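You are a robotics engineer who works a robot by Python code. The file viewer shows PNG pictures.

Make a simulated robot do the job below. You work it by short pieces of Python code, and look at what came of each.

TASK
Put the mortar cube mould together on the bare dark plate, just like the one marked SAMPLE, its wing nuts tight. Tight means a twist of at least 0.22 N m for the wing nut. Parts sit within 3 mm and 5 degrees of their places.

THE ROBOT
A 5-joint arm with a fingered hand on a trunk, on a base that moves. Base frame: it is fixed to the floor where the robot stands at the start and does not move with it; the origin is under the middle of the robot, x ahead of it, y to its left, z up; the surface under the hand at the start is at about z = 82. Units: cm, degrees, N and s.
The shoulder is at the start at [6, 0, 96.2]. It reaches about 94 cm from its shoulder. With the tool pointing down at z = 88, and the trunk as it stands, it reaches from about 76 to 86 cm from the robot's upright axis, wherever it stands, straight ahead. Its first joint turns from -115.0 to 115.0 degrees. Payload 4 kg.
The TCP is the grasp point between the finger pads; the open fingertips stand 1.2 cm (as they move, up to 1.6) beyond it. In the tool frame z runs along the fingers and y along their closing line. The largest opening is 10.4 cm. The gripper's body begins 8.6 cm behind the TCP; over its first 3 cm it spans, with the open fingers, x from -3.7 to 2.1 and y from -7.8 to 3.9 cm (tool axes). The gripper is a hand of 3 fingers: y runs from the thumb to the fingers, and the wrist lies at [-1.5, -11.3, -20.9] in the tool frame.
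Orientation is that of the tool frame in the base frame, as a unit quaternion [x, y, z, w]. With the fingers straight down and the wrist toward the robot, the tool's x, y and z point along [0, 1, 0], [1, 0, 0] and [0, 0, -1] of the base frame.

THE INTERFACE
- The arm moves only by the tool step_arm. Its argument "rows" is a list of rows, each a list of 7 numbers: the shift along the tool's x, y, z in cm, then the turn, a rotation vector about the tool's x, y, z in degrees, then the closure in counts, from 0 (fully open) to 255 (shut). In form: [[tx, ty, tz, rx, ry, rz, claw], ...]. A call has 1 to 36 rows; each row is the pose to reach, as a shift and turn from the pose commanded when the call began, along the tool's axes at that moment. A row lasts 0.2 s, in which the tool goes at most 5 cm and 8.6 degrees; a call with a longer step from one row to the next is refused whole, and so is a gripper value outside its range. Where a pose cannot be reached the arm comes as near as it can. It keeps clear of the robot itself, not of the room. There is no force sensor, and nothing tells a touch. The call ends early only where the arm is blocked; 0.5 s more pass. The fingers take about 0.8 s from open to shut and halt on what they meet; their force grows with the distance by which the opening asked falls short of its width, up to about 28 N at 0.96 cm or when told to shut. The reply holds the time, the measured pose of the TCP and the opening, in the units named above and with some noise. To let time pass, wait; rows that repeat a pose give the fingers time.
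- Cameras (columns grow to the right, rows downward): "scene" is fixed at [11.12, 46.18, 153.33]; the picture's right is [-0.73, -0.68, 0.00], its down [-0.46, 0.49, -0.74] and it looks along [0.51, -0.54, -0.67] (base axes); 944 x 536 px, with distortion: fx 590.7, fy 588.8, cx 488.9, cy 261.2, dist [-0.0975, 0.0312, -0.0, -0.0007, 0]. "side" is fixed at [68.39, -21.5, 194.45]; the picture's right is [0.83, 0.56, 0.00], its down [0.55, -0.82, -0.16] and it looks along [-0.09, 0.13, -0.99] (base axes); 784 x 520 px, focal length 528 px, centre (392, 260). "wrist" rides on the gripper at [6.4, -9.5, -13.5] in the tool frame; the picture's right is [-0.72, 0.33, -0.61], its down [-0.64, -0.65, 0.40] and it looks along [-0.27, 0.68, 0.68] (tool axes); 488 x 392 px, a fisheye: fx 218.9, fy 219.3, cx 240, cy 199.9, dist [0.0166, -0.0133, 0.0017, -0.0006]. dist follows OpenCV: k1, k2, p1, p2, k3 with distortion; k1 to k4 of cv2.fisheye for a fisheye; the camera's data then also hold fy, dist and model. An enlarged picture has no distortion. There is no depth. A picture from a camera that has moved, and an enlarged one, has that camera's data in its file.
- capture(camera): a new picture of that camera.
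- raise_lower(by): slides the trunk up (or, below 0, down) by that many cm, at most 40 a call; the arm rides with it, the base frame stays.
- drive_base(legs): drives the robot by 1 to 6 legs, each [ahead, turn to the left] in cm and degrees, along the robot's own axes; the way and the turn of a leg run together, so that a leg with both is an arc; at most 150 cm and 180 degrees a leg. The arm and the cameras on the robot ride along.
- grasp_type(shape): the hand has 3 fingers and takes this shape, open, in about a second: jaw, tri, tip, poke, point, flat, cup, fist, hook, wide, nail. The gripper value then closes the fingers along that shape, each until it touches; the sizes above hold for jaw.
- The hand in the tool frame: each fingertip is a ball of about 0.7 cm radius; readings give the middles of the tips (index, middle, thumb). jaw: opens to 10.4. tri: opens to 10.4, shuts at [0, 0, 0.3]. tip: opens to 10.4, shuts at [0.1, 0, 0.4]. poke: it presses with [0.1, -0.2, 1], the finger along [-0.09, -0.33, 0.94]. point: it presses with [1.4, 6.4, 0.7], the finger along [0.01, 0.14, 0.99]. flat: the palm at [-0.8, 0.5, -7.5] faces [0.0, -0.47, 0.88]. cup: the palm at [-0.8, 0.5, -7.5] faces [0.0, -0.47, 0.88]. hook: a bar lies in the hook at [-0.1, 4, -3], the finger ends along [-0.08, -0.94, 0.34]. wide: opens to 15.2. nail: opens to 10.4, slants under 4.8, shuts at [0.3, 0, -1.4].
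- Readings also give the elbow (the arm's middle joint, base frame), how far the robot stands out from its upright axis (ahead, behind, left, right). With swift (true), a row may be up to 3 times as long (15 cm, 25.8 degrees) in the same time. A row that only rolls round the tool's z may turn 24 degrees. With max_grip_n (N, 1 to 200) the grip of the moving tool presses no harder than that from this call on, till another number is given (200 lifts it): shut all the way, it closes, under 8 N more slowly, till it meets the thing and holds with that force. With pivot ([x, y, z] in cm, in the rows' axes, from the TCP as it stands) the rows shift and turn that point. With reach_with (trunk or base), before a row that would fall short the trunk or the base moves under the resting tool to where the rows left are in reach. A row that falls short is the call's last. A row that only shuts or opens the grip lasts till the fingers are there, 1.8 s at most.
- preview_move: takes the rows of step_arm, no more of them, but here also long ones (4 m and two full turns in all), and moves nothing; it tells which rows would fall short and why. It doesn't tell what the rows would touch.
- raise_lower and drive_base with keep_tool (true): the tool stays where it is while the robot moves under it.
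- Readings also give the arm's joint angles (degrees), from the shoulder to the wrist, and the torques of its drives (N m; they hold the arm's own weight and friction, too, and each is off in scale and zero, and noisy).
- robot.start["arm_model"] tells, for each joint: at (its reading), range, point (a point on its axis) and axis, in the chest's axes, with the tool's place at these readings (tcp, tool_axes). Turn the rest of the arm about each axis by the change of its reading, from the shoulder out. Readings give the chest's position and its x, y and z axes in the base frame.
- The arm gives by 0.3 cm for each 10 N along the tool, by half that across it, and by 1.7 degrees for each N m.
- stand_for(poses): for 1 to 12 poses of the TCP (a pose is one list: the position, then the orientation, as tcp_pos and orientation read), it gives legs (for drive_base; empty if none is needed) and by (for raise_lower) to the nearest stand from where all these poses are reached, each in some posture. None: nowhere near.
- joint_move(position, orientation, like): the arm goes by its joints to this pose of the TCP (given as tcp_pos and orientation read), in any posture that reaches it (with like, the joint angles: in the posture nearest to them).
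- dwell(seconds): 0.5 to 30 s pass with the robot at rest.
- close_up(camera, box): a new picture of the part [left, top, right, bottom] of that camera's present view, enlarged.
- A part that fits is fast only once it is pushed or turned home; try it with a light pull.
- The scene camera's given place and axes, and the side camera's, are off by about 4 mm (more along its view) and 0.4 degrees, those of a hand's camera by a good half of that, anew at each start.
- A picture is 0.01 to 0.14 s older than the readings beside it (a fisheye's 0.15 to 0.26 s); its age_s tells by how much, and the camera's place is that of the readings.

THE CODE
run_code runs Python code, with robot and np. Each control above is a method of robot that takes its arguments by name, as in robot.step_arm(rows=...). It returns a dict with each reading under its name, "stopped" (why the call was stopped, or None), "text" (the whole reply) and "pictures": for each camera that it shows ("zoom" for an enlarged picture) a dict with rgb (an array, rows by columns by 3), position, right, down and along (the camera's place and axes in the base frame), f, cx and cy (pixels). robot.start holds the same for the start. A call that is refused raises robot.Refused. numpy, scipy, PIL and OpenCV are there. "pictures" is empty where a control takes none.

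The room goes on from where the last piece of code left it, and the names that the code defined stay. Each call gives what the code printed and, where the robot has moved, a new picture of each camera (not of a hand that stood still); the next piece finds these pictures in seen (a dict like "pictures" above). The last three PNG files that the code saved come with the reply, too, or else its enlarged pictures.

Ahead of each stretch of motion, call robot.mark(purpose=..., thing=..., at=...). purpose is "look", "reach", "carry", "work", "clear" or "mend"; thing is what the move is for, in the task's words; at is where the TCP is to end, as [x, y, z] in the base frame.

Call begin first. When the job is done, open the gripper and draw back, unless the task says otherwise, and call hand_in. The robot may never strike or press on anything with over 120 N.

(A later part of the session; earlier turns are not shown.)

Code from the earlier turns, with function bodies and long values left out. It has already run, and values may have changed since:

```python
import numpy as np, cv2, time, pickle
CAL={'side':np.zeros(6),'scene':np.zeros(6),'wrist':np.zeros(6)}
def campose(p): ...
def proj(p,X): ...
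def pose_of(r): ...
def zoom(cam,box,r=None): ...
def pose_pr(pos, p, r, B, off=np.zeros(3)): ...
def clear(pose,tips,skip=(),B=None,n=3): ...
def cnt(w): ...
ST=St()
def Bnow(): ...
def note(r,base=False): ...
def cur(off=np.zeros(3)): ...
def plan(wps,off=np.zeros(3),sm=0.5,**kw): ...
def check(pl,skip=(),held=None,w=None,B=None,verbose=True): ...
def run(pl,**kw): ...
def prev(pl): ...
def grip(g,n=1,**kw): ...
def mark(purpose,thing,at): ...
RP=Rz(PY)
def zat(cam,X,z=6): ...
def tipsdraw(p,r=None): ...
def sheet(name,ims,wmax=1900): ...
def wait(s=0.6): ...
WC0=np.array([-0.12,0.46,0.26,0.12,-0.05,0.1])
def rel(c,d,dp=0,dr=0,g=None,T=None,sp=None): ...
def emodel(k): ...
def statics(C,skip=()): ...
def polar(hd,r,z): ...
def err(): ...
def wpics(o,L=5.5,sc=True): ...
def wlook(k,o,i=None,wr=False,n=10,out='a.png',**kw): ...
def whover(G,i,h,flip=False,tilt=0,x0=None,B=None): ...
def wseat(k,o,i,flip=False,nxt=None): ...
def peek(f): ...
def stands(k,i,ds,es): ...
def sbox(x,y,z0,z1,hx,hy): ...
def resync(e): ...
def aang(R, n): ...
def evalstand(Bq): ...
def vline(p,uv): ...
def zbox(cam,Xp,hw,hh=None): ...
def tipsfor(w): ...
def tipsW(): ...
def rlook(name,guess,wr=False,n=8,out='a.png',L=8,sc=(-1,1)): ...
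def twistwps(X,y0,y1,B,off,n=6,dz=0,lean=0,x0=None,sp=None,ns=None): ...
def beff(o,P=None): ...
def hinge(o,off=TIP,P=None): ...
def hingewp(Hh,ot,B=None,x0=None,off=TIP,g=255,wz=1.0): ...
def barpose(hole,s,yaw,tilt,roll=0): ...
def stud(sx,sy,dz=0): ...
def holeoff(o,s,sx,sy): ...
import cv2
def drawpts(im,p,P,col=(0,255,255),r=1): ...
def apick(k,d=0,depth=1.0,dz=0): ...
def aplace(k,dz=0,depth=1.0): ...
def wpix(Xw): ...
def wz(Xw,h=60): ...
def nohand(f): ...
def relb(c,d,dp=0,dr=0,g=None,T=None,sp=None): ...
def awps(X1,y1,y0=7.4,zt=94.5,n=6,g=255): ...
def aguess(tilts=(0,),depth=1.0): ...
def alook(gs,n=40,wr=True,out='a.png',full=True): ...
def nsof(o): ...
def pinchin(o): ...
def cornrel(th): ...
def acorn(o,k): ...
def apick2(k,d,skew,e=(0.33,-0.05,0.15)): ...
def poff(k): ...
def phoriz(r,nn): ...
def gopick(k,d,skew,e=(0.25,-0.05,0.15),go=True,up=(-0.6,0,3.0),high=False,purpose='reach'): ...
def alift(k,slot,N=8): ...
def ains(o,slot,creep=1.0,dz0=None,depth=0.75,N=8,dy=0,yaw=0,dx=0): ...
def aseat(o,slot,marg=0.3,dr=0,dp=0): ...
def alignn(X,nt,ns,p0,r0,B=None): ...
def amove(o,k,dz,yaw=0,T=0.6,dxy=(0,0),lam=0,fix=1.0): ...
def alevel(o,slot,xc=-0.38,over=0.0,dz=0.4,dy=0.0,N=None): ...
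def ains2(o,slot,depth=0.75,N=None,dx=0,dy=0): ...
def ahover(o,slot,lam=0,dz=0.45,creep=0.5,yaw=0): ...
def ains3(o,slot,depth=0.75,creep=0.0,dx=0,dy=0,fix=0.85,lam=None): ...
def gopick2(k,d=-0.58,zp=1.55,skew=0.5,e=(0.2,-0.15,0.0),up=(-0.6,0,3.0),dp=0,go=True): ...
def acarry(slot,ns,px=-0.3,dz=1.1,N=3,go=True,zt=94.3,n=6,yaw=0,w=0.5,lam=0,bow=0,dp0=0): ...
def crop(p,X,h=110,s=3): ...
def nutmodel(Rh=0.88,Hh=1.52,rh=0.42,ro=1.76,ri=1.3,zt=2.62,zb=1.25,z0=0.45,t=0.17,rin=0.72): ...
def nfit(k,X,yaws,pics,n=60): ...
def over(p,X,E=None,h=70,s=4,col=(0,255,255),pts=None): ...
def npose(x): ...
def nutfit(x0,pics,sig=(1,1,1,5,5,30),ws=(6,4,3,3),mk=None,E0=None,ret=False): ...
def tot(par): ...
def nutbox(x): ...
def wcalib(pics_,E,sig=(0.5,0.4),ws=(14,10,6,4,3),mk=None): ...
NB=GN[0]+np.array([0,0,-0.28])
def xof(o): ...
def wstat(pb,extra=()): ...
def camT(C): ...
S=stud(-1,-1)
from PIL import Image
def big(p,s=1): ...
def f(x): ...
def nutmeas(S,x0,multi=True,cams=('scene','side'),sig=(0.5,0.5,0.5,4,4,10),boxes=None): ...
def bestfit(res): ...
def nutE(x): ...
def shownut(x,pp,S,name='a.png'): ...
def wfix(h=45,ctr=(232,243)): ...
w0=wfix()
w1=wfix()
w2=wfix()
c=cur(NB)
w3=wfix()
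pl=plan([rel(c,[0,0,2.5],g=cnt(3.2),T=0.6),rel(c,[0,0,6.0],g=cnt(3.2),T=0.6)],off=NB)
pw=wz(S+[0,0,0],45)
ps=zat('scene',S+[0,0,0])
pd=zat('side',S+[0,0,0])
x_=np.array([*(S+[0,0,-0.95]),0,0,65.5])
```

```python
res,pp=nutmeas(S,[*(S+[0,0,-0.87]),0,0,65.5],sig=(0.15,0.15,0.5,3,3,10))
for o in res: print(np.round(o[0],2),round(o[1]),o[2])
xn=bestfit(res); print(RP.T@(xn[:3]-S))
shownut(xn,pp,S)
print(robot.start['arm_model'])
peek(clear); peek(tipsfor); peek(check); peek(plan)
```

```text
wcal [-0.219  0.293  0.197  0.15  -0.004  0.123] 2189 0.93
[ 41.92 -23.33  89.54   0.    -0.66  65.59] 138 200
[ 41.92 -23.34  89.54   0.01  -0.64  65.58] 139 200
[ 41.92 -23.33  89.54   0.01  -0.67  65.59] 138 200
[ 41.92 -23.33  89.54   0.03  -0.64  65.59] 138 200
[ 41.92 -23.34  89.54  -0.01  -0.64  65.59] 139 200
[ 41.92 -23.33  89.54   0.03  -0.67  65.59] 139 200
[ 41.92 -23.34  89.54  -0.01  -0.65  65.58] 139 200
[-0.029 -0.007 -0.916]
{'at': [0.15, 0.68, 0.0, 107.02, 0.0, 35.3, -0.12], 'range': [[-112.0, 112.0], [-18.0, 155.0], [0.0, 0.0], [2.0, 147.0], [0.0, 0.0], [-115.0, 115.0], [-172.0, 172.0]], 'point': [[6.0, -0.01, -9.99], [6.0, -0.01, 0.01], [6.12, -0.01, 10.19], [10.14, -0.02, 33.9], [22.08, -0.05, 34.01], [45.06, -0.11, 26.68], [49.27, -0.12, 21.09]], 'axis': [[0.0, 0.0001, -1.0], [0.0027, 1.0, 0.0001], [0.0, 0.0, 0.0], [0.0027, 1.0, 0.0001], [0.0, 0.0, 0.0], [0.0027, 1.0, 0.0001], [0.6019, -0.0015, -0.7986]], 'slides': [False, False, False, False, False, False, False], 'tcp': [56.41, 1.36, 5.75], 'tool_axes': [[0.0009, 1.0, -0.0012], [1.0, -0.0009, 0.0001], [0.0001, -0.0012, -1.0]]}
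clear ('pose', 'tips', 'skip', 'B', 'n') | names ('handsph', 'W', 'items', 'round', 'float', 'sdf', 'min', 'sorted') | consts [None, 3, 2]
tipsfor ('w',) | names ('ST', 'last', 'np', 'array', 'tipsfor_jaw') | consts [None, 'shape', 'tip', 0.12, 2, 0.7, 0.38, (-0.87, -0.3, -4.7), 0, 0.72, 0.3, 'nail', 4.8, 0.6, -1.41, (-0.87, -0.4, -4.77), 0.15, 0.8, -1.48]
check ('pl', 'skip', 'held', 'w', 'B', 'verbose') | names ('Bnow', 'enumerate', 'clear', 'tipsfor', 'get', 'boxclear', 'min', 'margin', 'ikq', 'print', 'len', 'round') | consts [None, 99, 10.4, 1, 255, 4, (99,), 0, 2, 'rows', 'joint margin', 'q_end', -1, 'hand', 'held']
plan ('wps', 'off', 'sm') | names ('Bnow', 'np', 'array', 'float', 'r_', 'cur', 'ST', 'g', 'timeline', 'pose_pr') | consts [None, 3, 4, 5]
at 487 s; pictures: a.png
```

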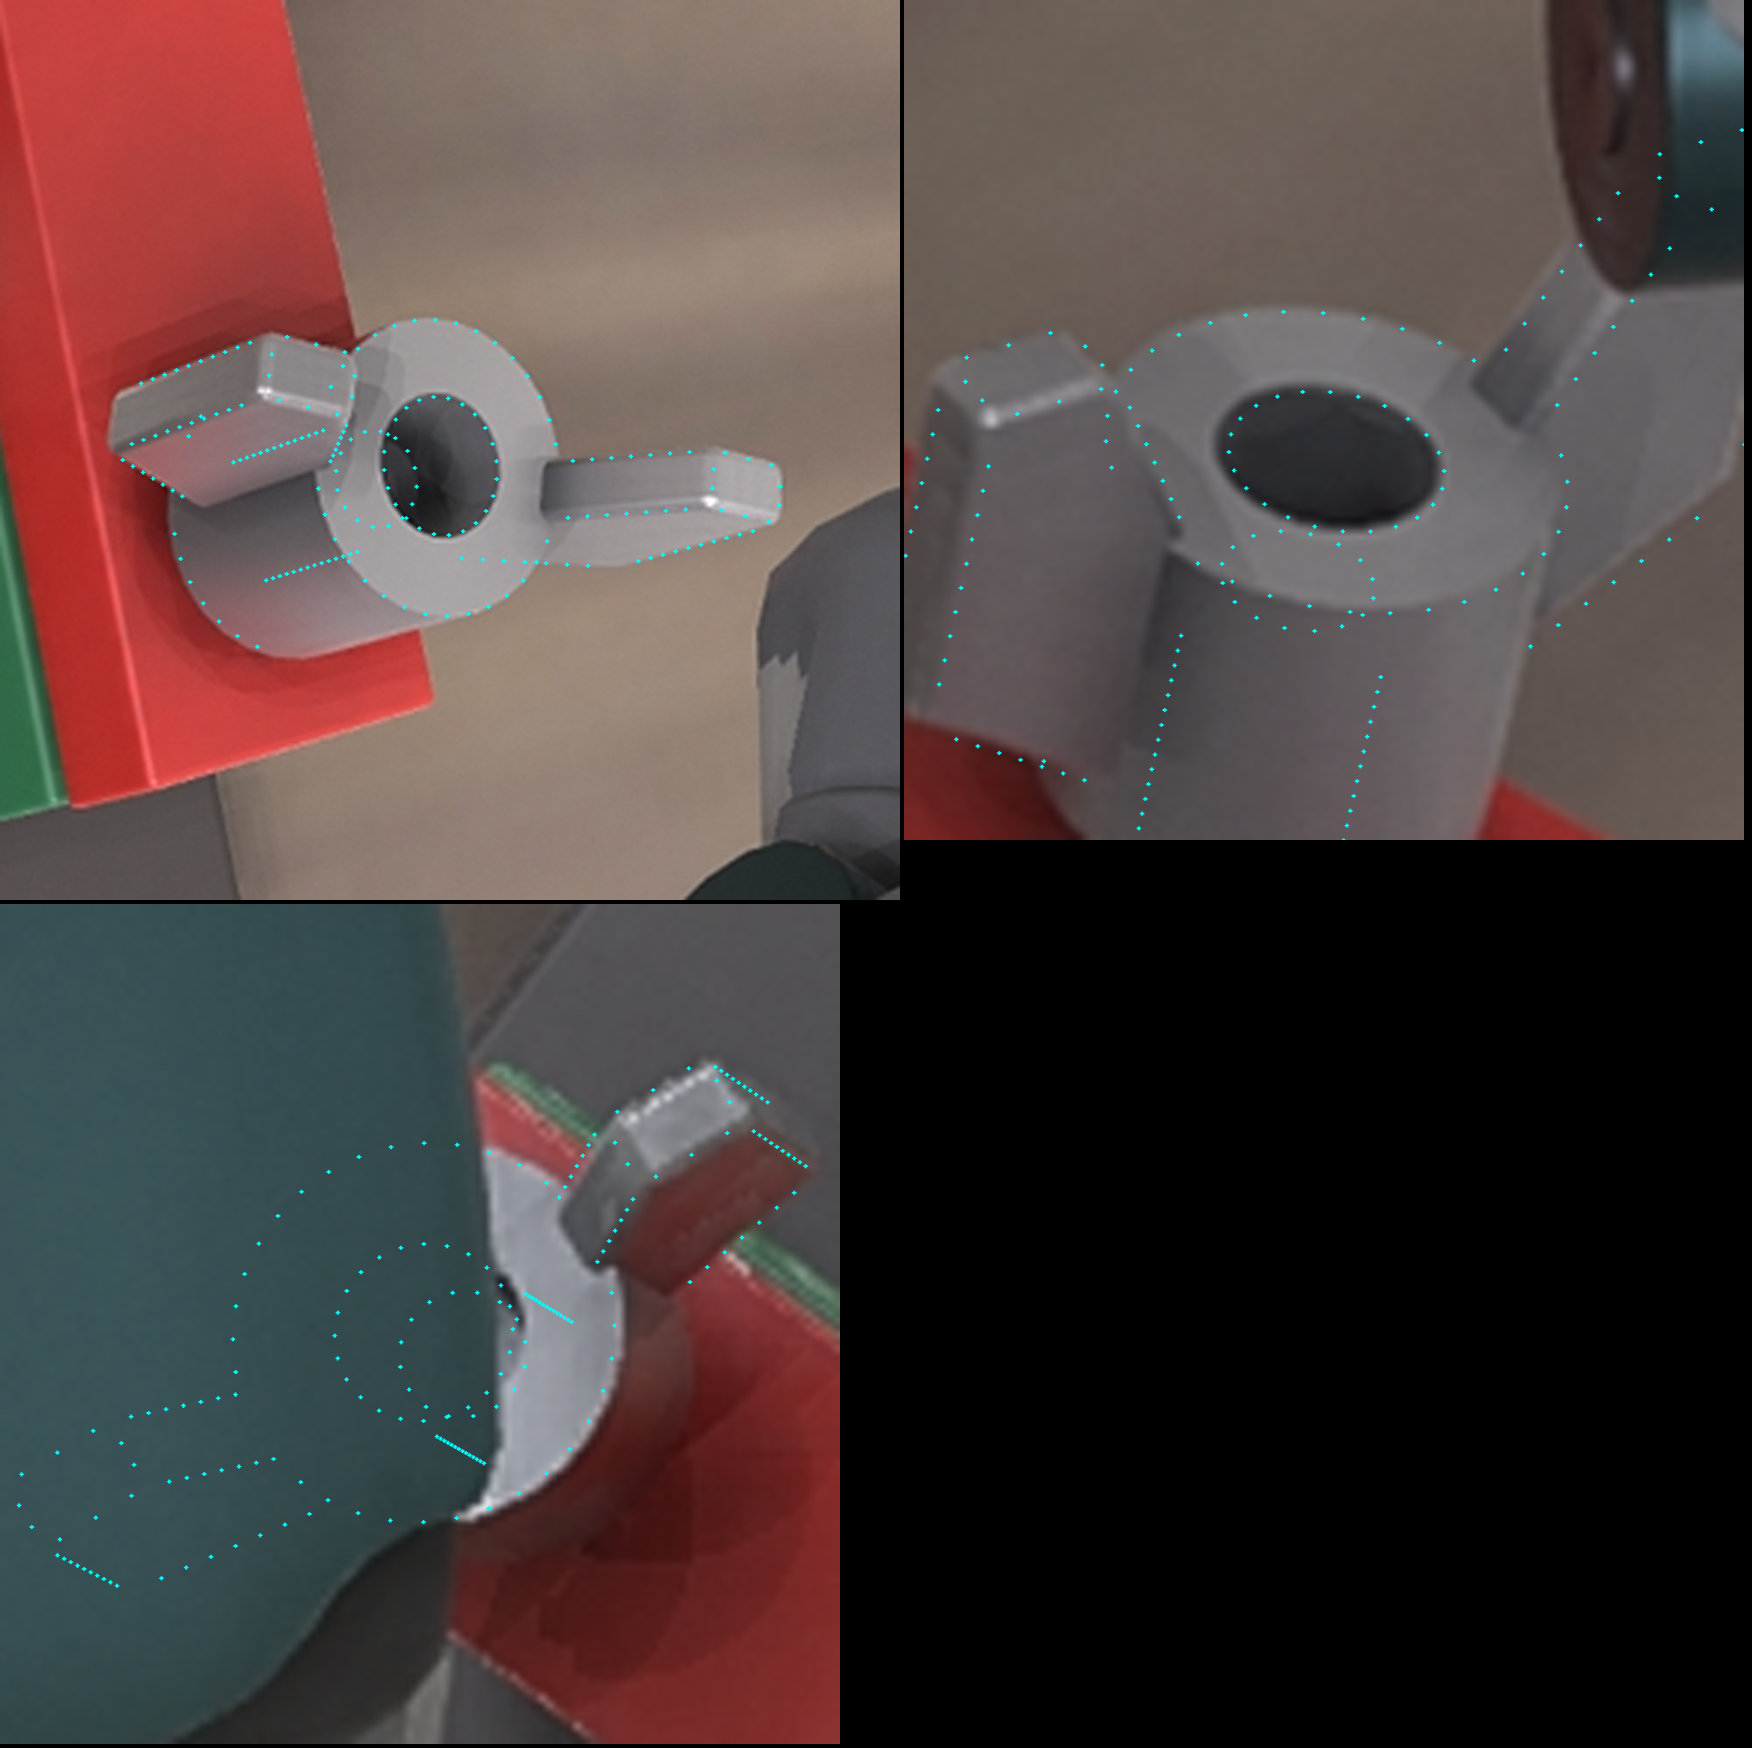

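```python
mark('reach','wing nut',list(S+[0,0,1.2]))
r=robot.grasp_type(shape='poke'); note(r); ST.g=0
print(r['fingertips'],r['grip_width'])
pw=zoom('wrist',(140,140,340,340),ST.last)
ps=zat('scene',S+[0,0,5],4); pd=zat('side',S+[0,0,5],4)
big(pw,2).save('a.png'); big(ps).save('b.png'); big(pd).save('c.png')
```

```text
[[0.12, 0.41, 0.38], [-0.93, -0.25, -4.41], [1.25, 0.04, -3.6]] 0.0
at 489 s; pictures: scene, wrist, side, a.png, b.png, c.png
```

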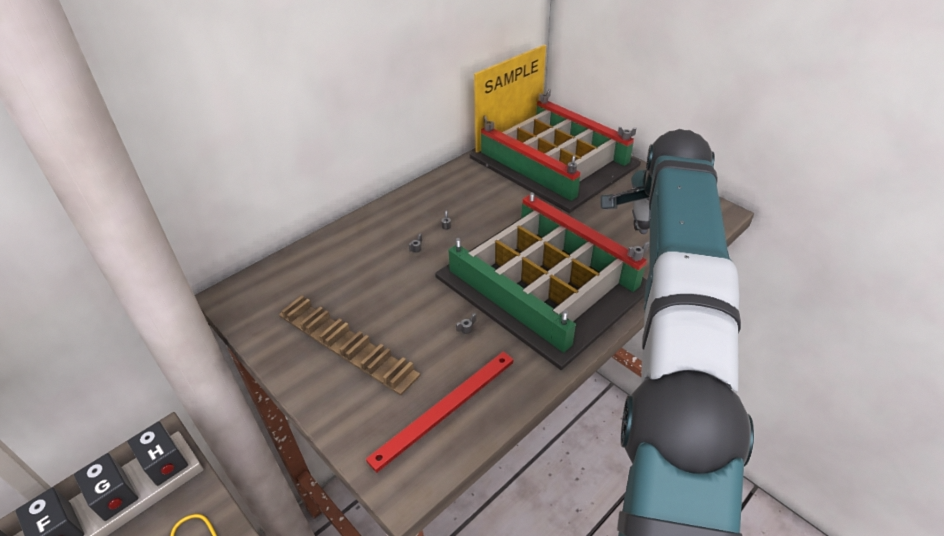

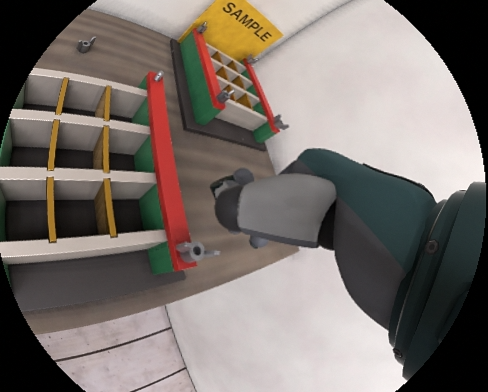

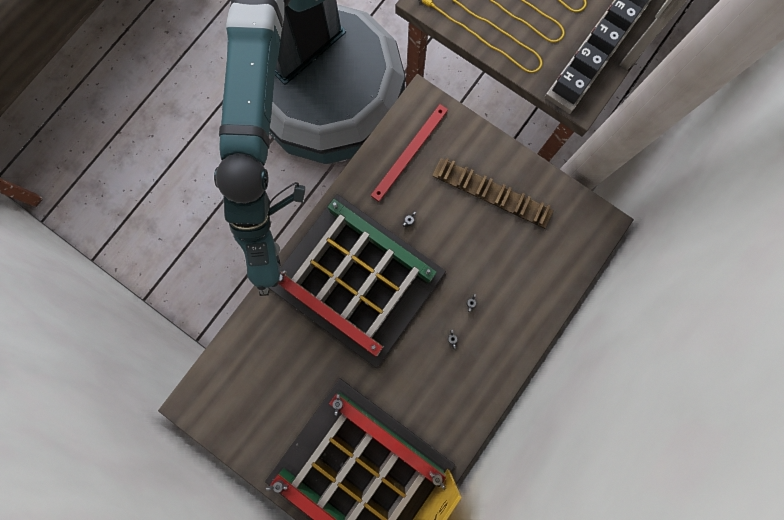

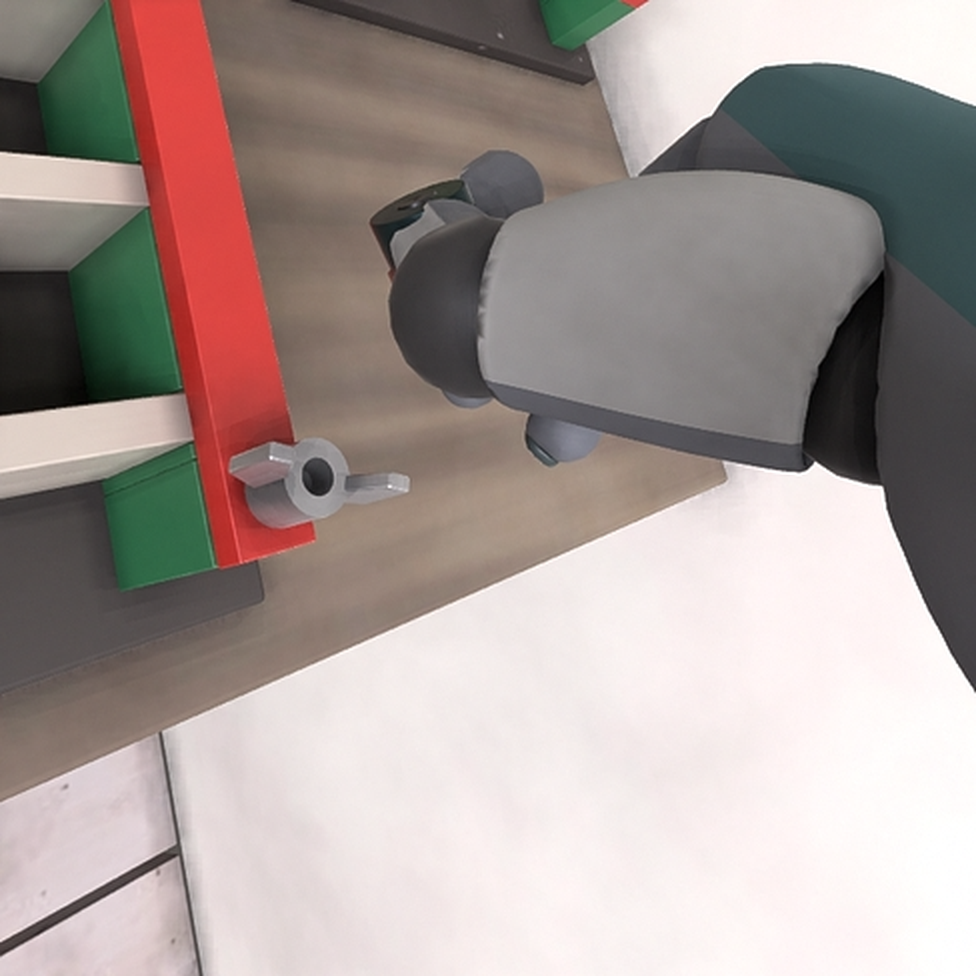

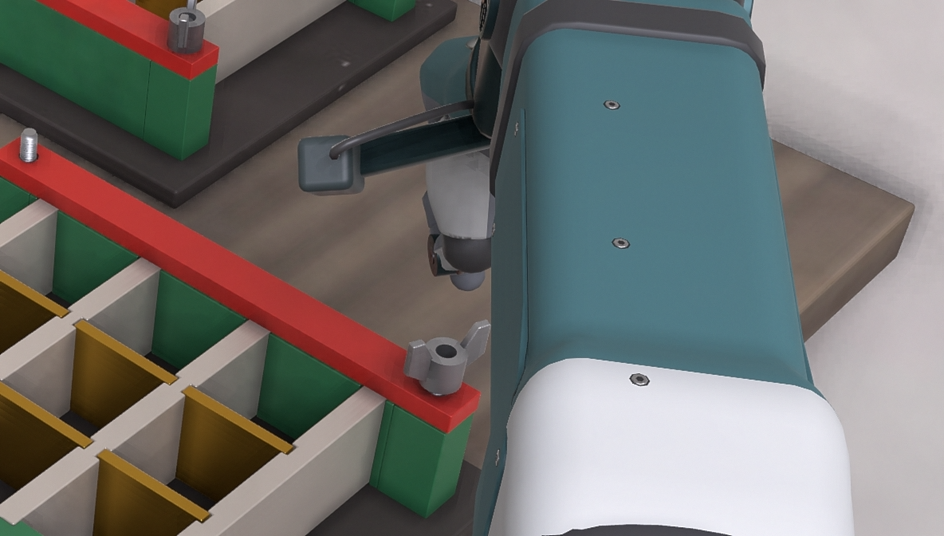

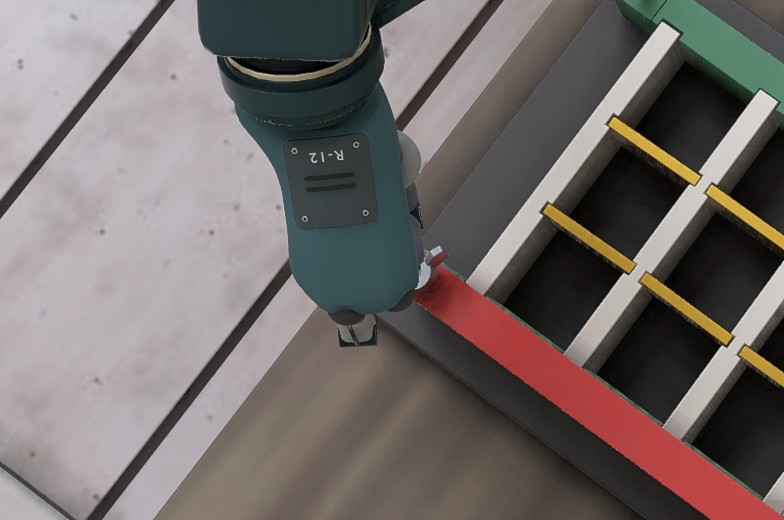

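```python
ps=zat('scene',S+[0,0,5.5],6); pw=zoom('wrist',(180,150,280,250),ST.last); pd=zat('side',S+[0,0,5.5],6)
print(tipsW())
a=tipsdraw(ps); b=tipsdraw(pw); c_=tipsdraw(pd)
Image.fromarray(cv2.resize(np.array(a)[130:400,330:620],None,fx=3.5,fy=3.5,interpolation=cv2.INTER_CUBIC)).save('a.png')
Image.fromarray(cv2.resize(np.array(b),None,fx=2,fy=2,interpolation=cv2.INTER_CUBIC)).save('b.png')
Image.fromarray(cv2.resize(np.array(c_)[100:420,250:550],None,fx=3,fy=3,interpolation=cv2.INTER_CUBIC)).save('c.png')
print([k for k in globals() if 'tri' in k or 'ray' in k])
```

```text
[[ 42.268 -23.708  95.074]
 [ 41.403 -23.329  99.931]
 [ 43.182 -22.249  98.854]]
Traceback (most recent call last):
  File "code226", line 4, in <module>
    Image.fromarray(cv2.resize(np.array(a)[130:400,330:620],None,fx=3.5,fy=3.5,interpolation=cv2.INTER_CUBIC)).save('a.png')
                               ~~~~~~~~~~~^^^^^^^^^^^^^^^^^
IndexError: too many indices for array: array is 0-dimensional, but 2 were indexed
at 489 s; pictures: 1263_zoom.png, 1264_zoom.png, 1265_zoom.png
```

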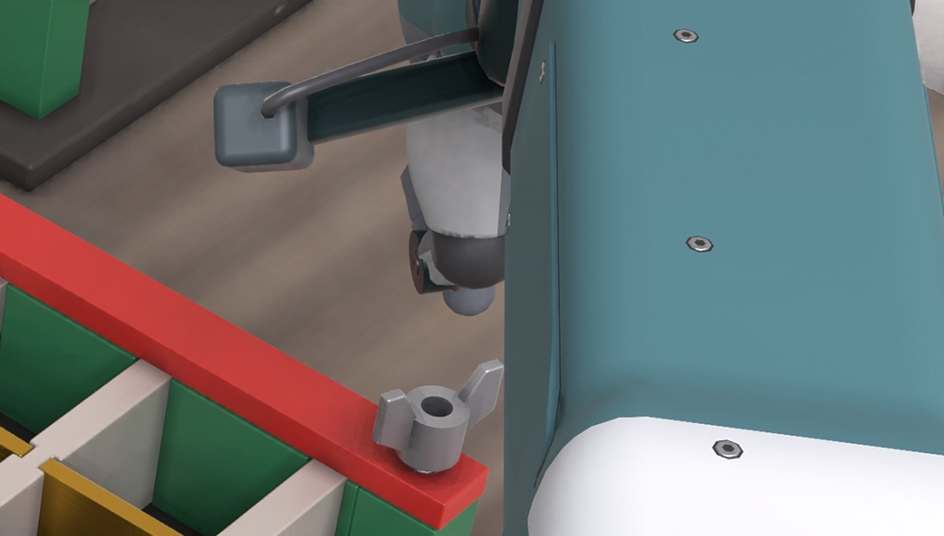

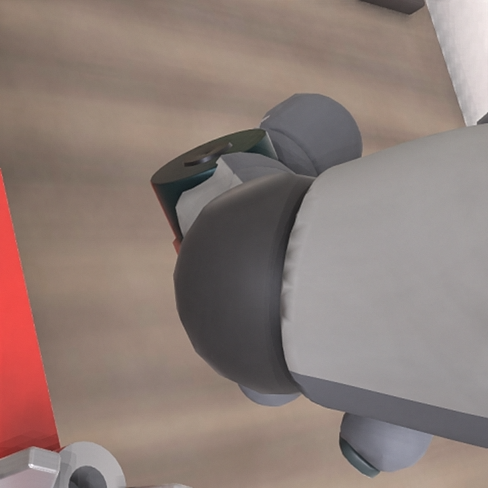

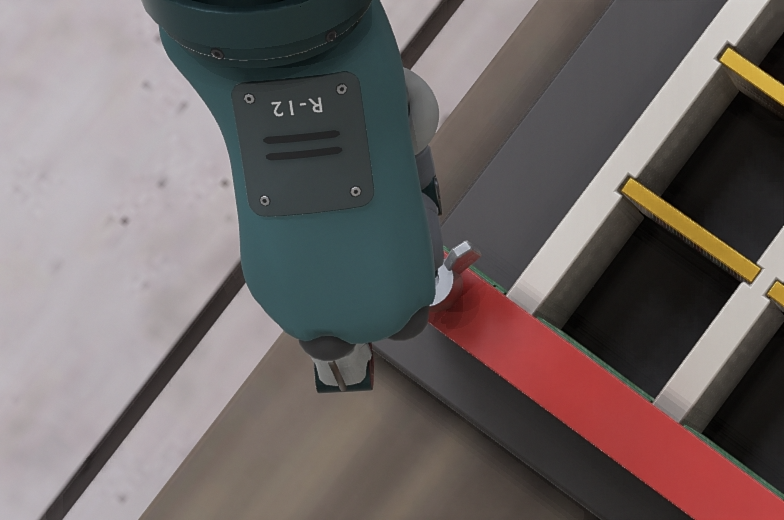

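```python
def ray_(p,uv):
    a,b=campose(p)
    C,Rc=(a,b) if np.shape(a)==(3,) else (b,a)
    d=np.array([(uv[0]-p['cx'])/p['f'],(uv[1]-p['cy'])/p['f'],1.0])
    for M in (Rc,Rc.T):
        v=M@d; v/=np.linalg.norm(v)
        q=np.ravel(proj(p,(C+20*v)[None]))[:2]
        if np.linalg.norm(q-np.array(uv))<1: return C,v
    raise Exception('ray')
def trian(obs):
    A=np.zeros((3,3)); b=np.zeros(3)
    rs=[ray_(p,uv) for p,uv in obs]
    for C,v in rs:
        M=np.eye(3)-np.outer(v,v); A+=M; b+=M@C
    X=np.linalg.solve(A,b)
    return X,[round(float(np.linalg.norm((np.eye(3)-np.outer(v,v))@(X-C))),2) for C,v in rs]
Pm,Rm=pose_of(ST.last)
print(Pm)
bias=np.array([0.1,-0.4,-0.25])
for nm,obs in [('IP',[(pw,(205,158)),(ps,(418,264)),(pd,(437,195))]),('MCP',[(pw,(285,285)),(ps,(468,250))]),('idx',[(pw,(268,362)),(ps,(469,290))])]:
    X,e=trian(obs); print(nm,X,e,'tool',Rm.T@(X-Pm), Rm.T@(X-Pm-bias))
print(proj(ps,tipsW()),proj(ps,tipsW()+bias)); print(proj(pw,tipsW()),proj(pw,tipsW()+bias))
print(ps['f'],pw['f'])
```

```text
[ 41.94 -23.43  95.45]
IP [ 43.311 -20.591  98.479] [2.02, 1.47, 0.74] tool [ 2.456 -1.151 -3.429] [ 2.604 -1.511 -3.715]
MCP [ 45.517 -31.179  90.396] [0.25, 0.25] tool [-1.583  8.013  5.627] [-1.436  7.654  5.341]
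idx [ 43.414 -27.33   92.401] [0.33, 0.33] tool [-0.977  3.802  3.357] [-0.83   3.443  3.071]
[[458.062 283.403]
 [511.239 159.083]
 [422.881 182.471]] [[461.224 282.156]
 [514.281 158.381]
 [426.31  181.665]]
[[237.861 416.21 ]
 [479.88  397.251]
 [334.329 304.325]] [[242.086 410.097]
 [477.073 390.321]
 [336.331 300.52 ]]
3457.7 1026.6
at 489 s; pictures: none, as the robot has not moved
```

```python
r=robot.capture(camera='wrist')
print(r['text']); print(r.keys())
```

```text
taken
dict_keys(['stopped', 'text', 'taken', 'pictures'])
at 489 s; pictures: none, as the robot has not moved
```

```python
r=wait(0.5)
print(ST.last['fingertips'],ST.last['grip_width'],ST.last['tcp_pos'],ST.last['joint torques'])
pw=zoom('wrist',(180,150,280,250),ST.last); ps=zat('scene',S+[0,0,5.5],6)
print(proj(ps,tipsW()+bias)); print(proj(pw,tipsW()+bias))
big(pw,2).save('a.png')
```

```text
t 489.4 tcp [ 41.94 -23.43  95.44] err [0.179 0.053 0.342] [0.089 0.462 0.469] w 0.0 q [ 46.   54.   37.4  48.6 -11.8] tq [  0.34 -23.29  -8.45  -0.73   0.09] B [ -4.643  43.862  96.166 -12.996] tips [[0.24, 0.0, 0.33], [-0.88, -0.23, -4.76], [0.64, -0.27, -4.09]]
[[0.24, 0.0, 0.33], [-0.88, -0.23, -4.76], [0.64, -0.27, -4.09]] 0.0 [41.94, -23.43, 95.44] [0.34, -23.29, 0.1, -8.45, 0.02, -0.73, 0.09]
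[[458.907 291.361]
 [512.875 147.952]
 [452.333 173.338]]
[[229.442 423.472]
 [492.793 379.367]
 [382.893 330.585]]
at 489 s; pictures: scene, wrist, side, a.png
```

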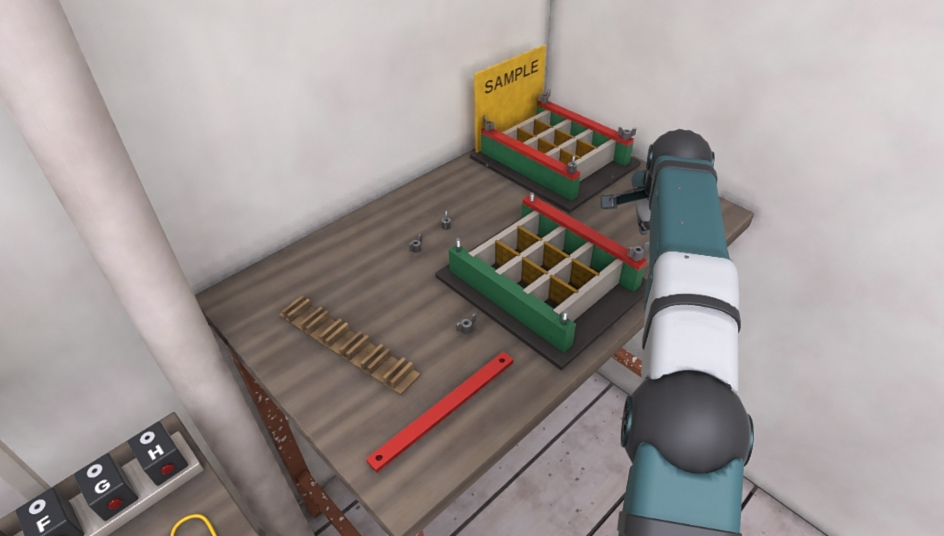

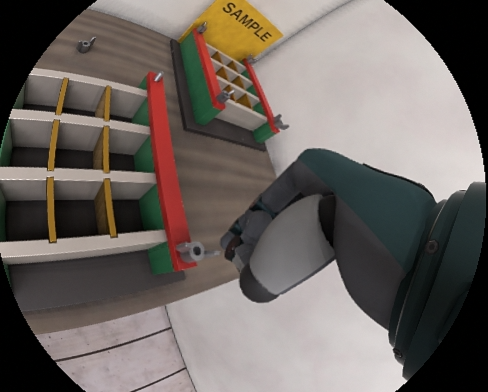

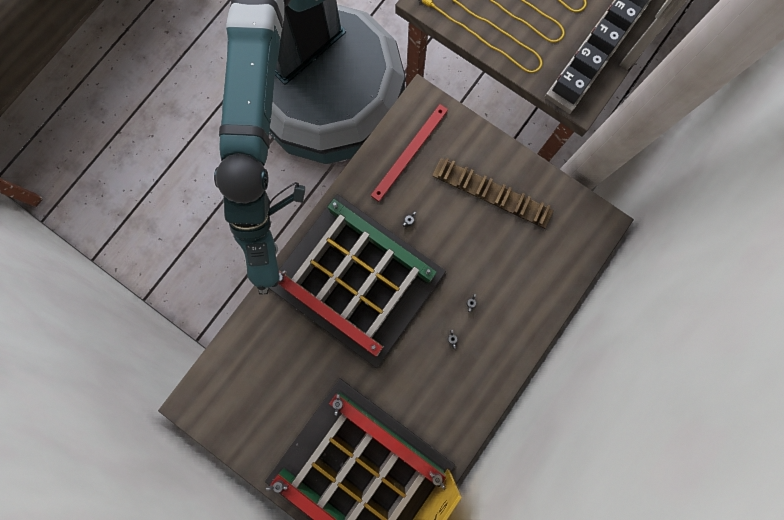

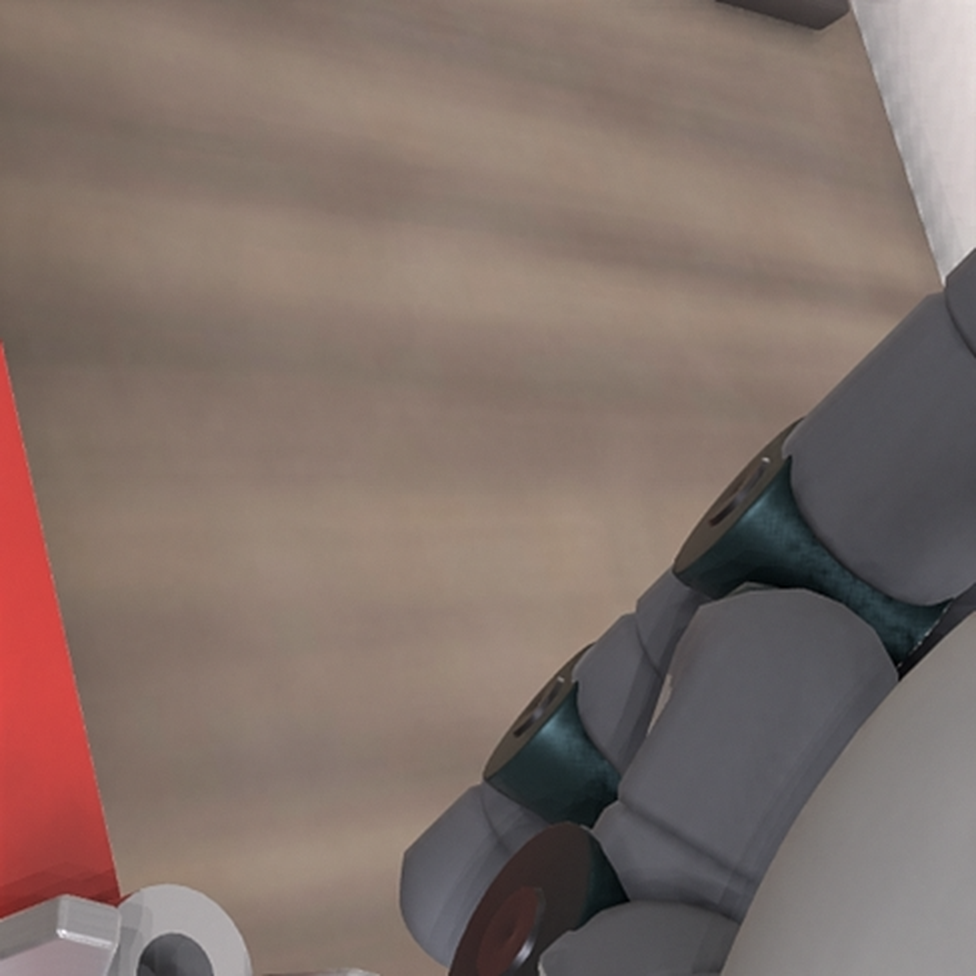

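```python
def circ_on(p,X,rad=0.7,col=(0,255,255),s=4,h=70,ctr=None):
    uv=np.ravel(proj(p,np.array(X)[None]))[:2]
    a,b=campose(p); C=a if np.shape(a)==(3,) else b
    rr=p['f']*rad/np.linalg.norm(np.array(X)-C)
    c0=uv if ctr is None else np.ravel(proj(p,np.array(ctr)[None]))[:2]
    x0,y0=int(max(0,c0[0]-h)),int(max(0,c0[1]-h))
    im=cv2.resize(p['rgb'][y0:y0+2*h,x0:x0+2*h],None,fx=s,fy=s,interpolation=cv2.INTER_CUBIC).copy()
    cx,cy=(uv[0]-x0+0.5)*s-0.5,(uv[1]-y0+0.5)*s-0.5
    for a in np.arange(0,360,15):
        cv2.circle(im,(int(round(cx+rr*s*np.cos(np.radians(a)))),int(round(cy+rr*s*np.sin(np.radians(a))))),2,col,-1)
    cv2.circle(im,(int(round(cx)),int(round(cy))),3,col,-1)
    return im
T=tipsW()[0]
pw=wz(T,40)
CAL['wrist']=np.zeros(6)
i1=circ_on(pw,T,h=120,s=3)
CAL['wrist']=WC0.copy()
i2=circ_on(pw,T+bias,h=120,s=3)
i3=circ_on(ps,T+bias,h=60,s=6)
sheet('a.png',[i1,i2,i3])
CAL['wrist']=np.zeros(6); a0=campose(pw); CAL['wrist']=WC0.copy(); a1=campose(pw); print(a0,a1)
```

```text
(array([ 41.48, -10.69, 107.52]), array([[-0.289, -0.636,  0.715],
       [-0.938,  0.04 , -0.344],
       [ 0.19 , -0.77 , -0.609]])) (array([ 41.489, -11.075, 107.365]), array([[-0.29 , -0.637,  0.714],
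       [-0.939,  0.043, -0.342],
       [ 0.187, -0.77 , -0.611]]))
at 489 s; pictures: a.png
```

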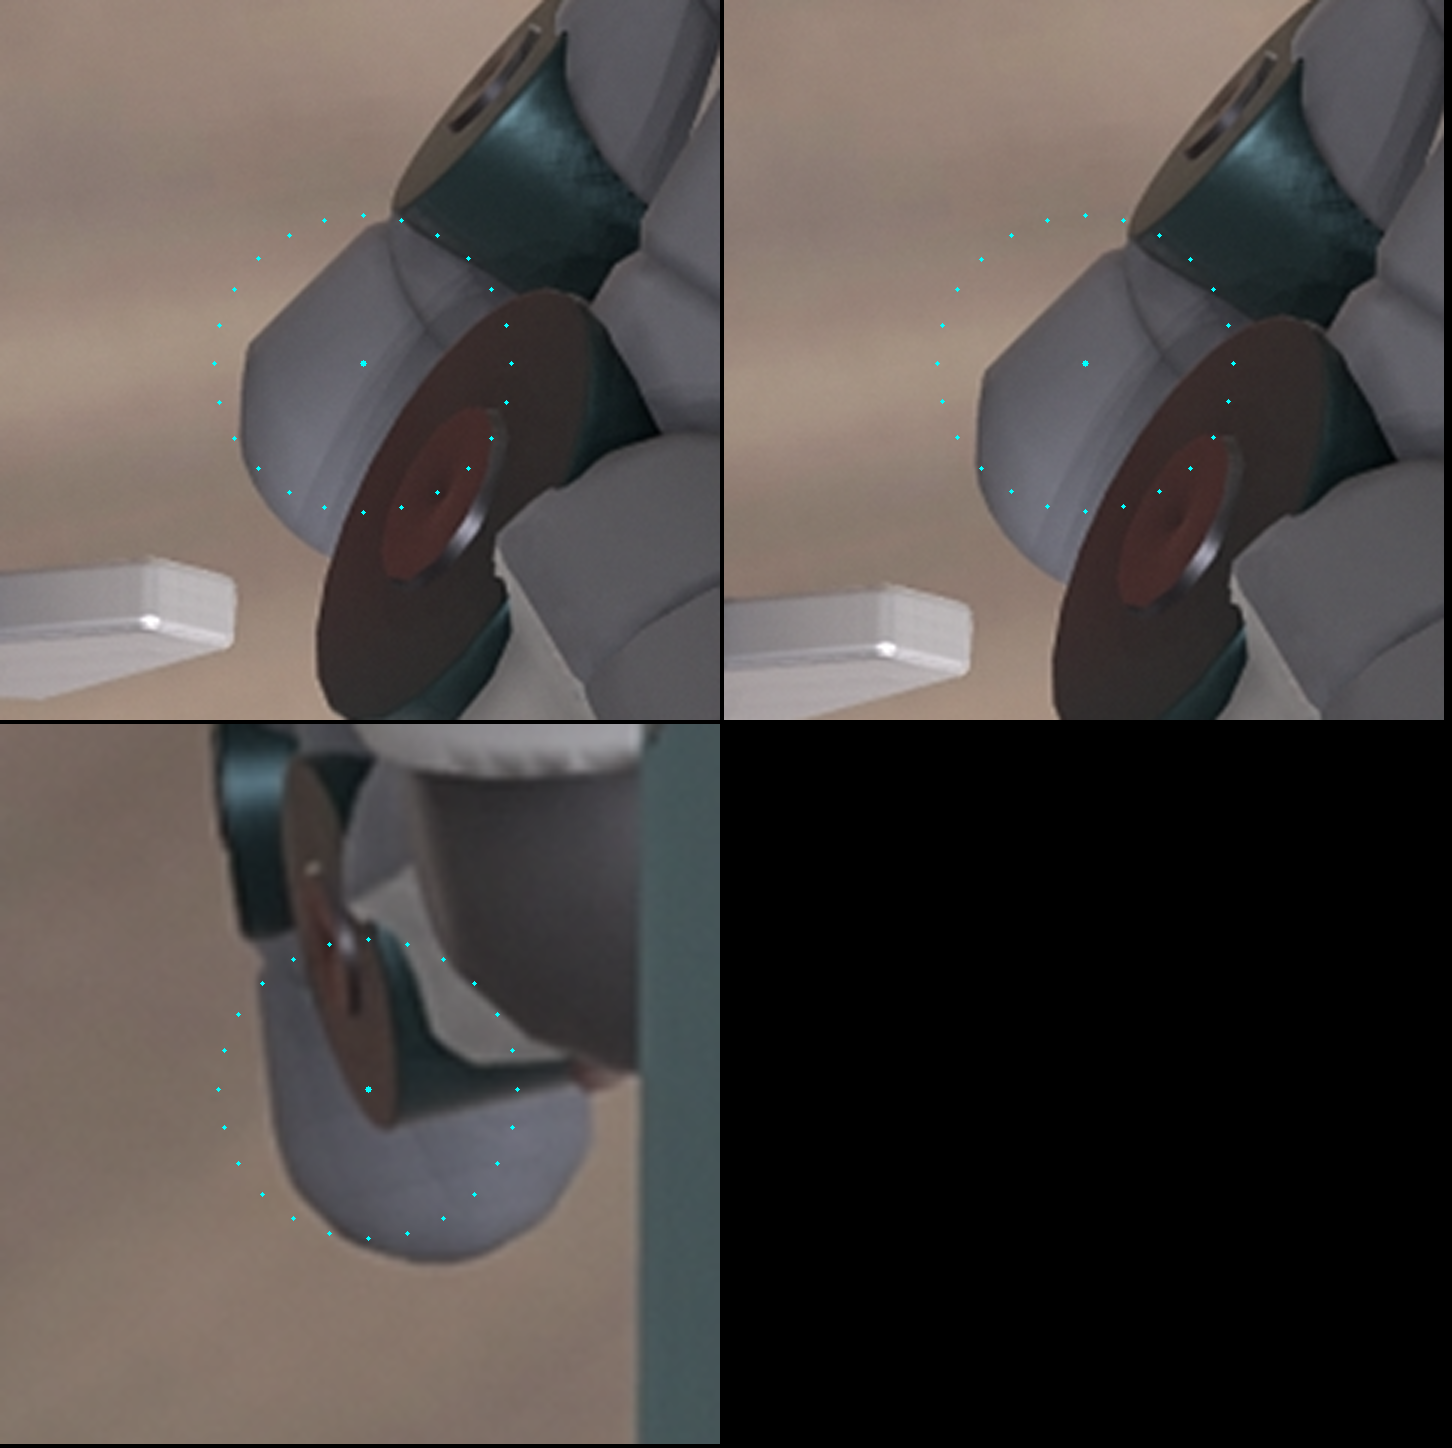

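```python
PK=np.array([0.24,0.0,0.33])
print(type(pl),len(pl),pl[0]); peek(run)
bC=np.array([-0.16,-0.45,0.15])  # true - cmd at NR
def cpos(S,th,rho,z,b): return np.array([S[0]+rho*np.cos(np.radians(th)),S[1]+rho*np.sin(np.radians(th)),z])-b
c=cur(PK); print(c)
pk_p,pk_r=46,2
P_,R_=pose_pr(cpos(S,330,1.85,91.3,bC),pk_p,pk_r,Bnow(),PK)[:2]
print(R_@np.array([-0.09,-0.33,0.94]), 'thumb knuckle',R_@(np.array([0.5,-1.9,-2.2])-PK))
pl=plan([[*cpos(S,330,1.9,93.3,bC),pk_p,pk_r,0],[*cpos(S,330,1.85,91.3,bC),pk_p,pk_r,0,-0.8]],off=PK)
print(len(pl)); prev(pl)
```

```text
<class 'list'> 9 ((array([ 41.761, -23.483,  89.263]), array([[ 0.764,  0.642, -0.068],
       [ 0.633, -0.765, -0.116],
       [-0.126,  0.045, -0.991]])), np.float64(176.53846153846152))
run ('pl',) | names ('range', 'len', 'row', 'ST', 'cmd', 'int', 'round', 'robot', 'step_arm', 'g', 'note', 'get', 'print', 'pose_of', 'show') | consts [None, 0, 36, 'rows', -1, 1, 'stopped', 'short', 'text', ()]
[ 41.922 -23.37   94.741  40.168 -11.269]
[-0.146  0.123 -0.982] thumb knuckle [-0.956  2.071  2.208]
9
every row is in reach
at 489 s; pictures: scene, wrist, side
```

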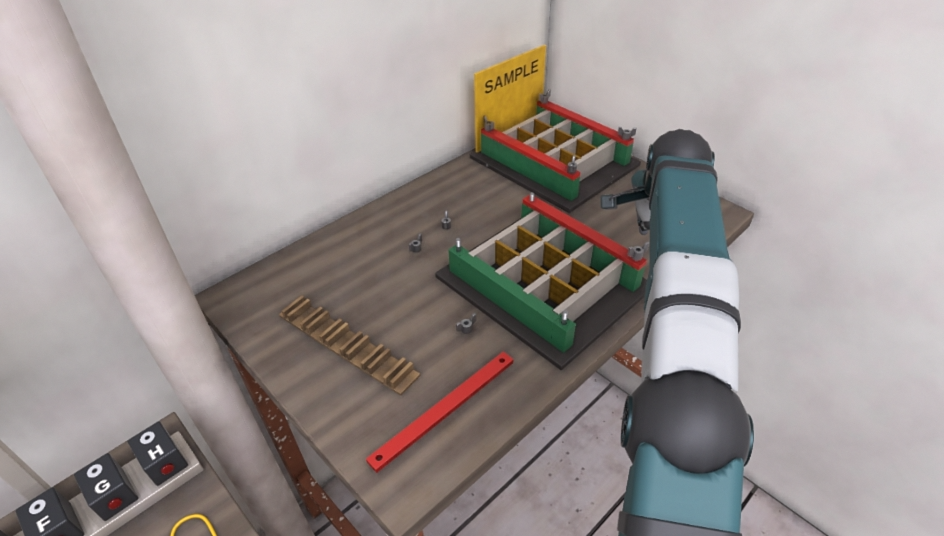

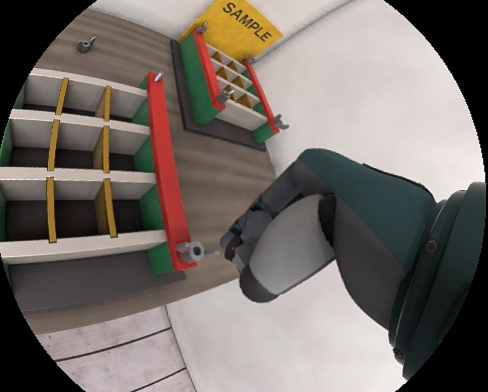

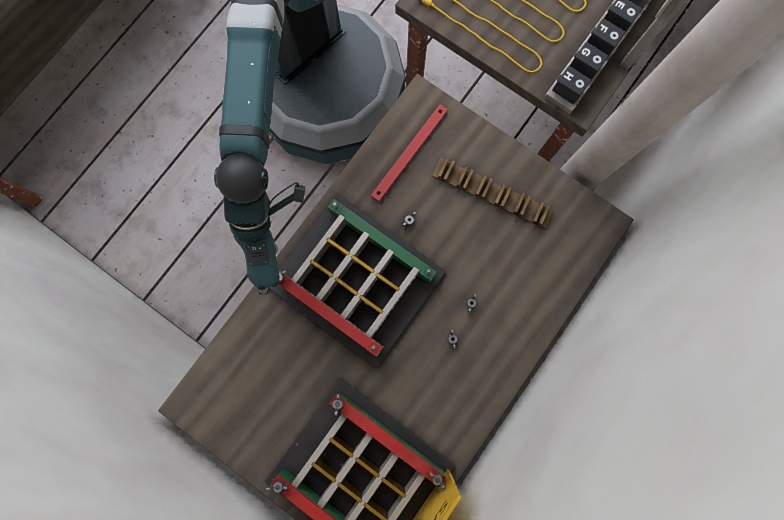

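```python
mark('reach','wing nut',list(pl[-1][0][0]))
r=run(pl)
def crankview(S,xg,b_read,name='a.png'):
    pw=wz(S+[0,0,0.3],40); ps=zat('scene',S+[0,0,0.3]); pd=zat('side',S+[0,0,0.3])
    T=tipsW()[0]+b_read
    ims=[]
    for p,h,s in((pw,200,2),(ps,90,4),(pd,80,4)):
        ims.append(circ_on(p,T,h=h,s=s,ctr=S+[0,0,0.3]))
    sheet(name,ims)
    d=T-S; print('tip rho %.2f th %.0f z %.2f'%(np.hypot(*d[:2]),np.degrees(np.arctan2(d[1],d[0]))%360,T[2]))
    return [pw,ps,pd]
bR=np.array([-0.28,-0.47,-0.2])
pbs=[zoom('wrist',b,ST.last) for b in [(40,60,190,210),(120,40,270,190),(130,170,280,320),(20,150,170,300)]]
o=wstat(pbs[0],pbs[1:]); WC0[:]=[a for a in o if np.shape(a)==(6,)][0]
pp=crankview(S,xn,bR)
```

```text
t 491.5 tcp [ 43.49 -23.86  91.77] err [0.023 0.019 0.3  ] [-0.157  0.265  0.425] w 0.0 q [45.7 50.9 51.5 31.7  1.5] tq [ -0.08 -22.75  -8.77  -0.87   0.14] B [ -4.643  43.862  96.167 -12.996] tips [[0.24, 0.0, 0.33], [-0.88, -0.23, -4.76], [0.64, -0.27, -4.09]]
 wcal [-0.167  0.45   0.204  0.113 -0.061  0.144] 1723 0.92
tip rho 1.76 th 328 z 91.25
at 492 s; pictures: scene, wrist, side, a.png
```

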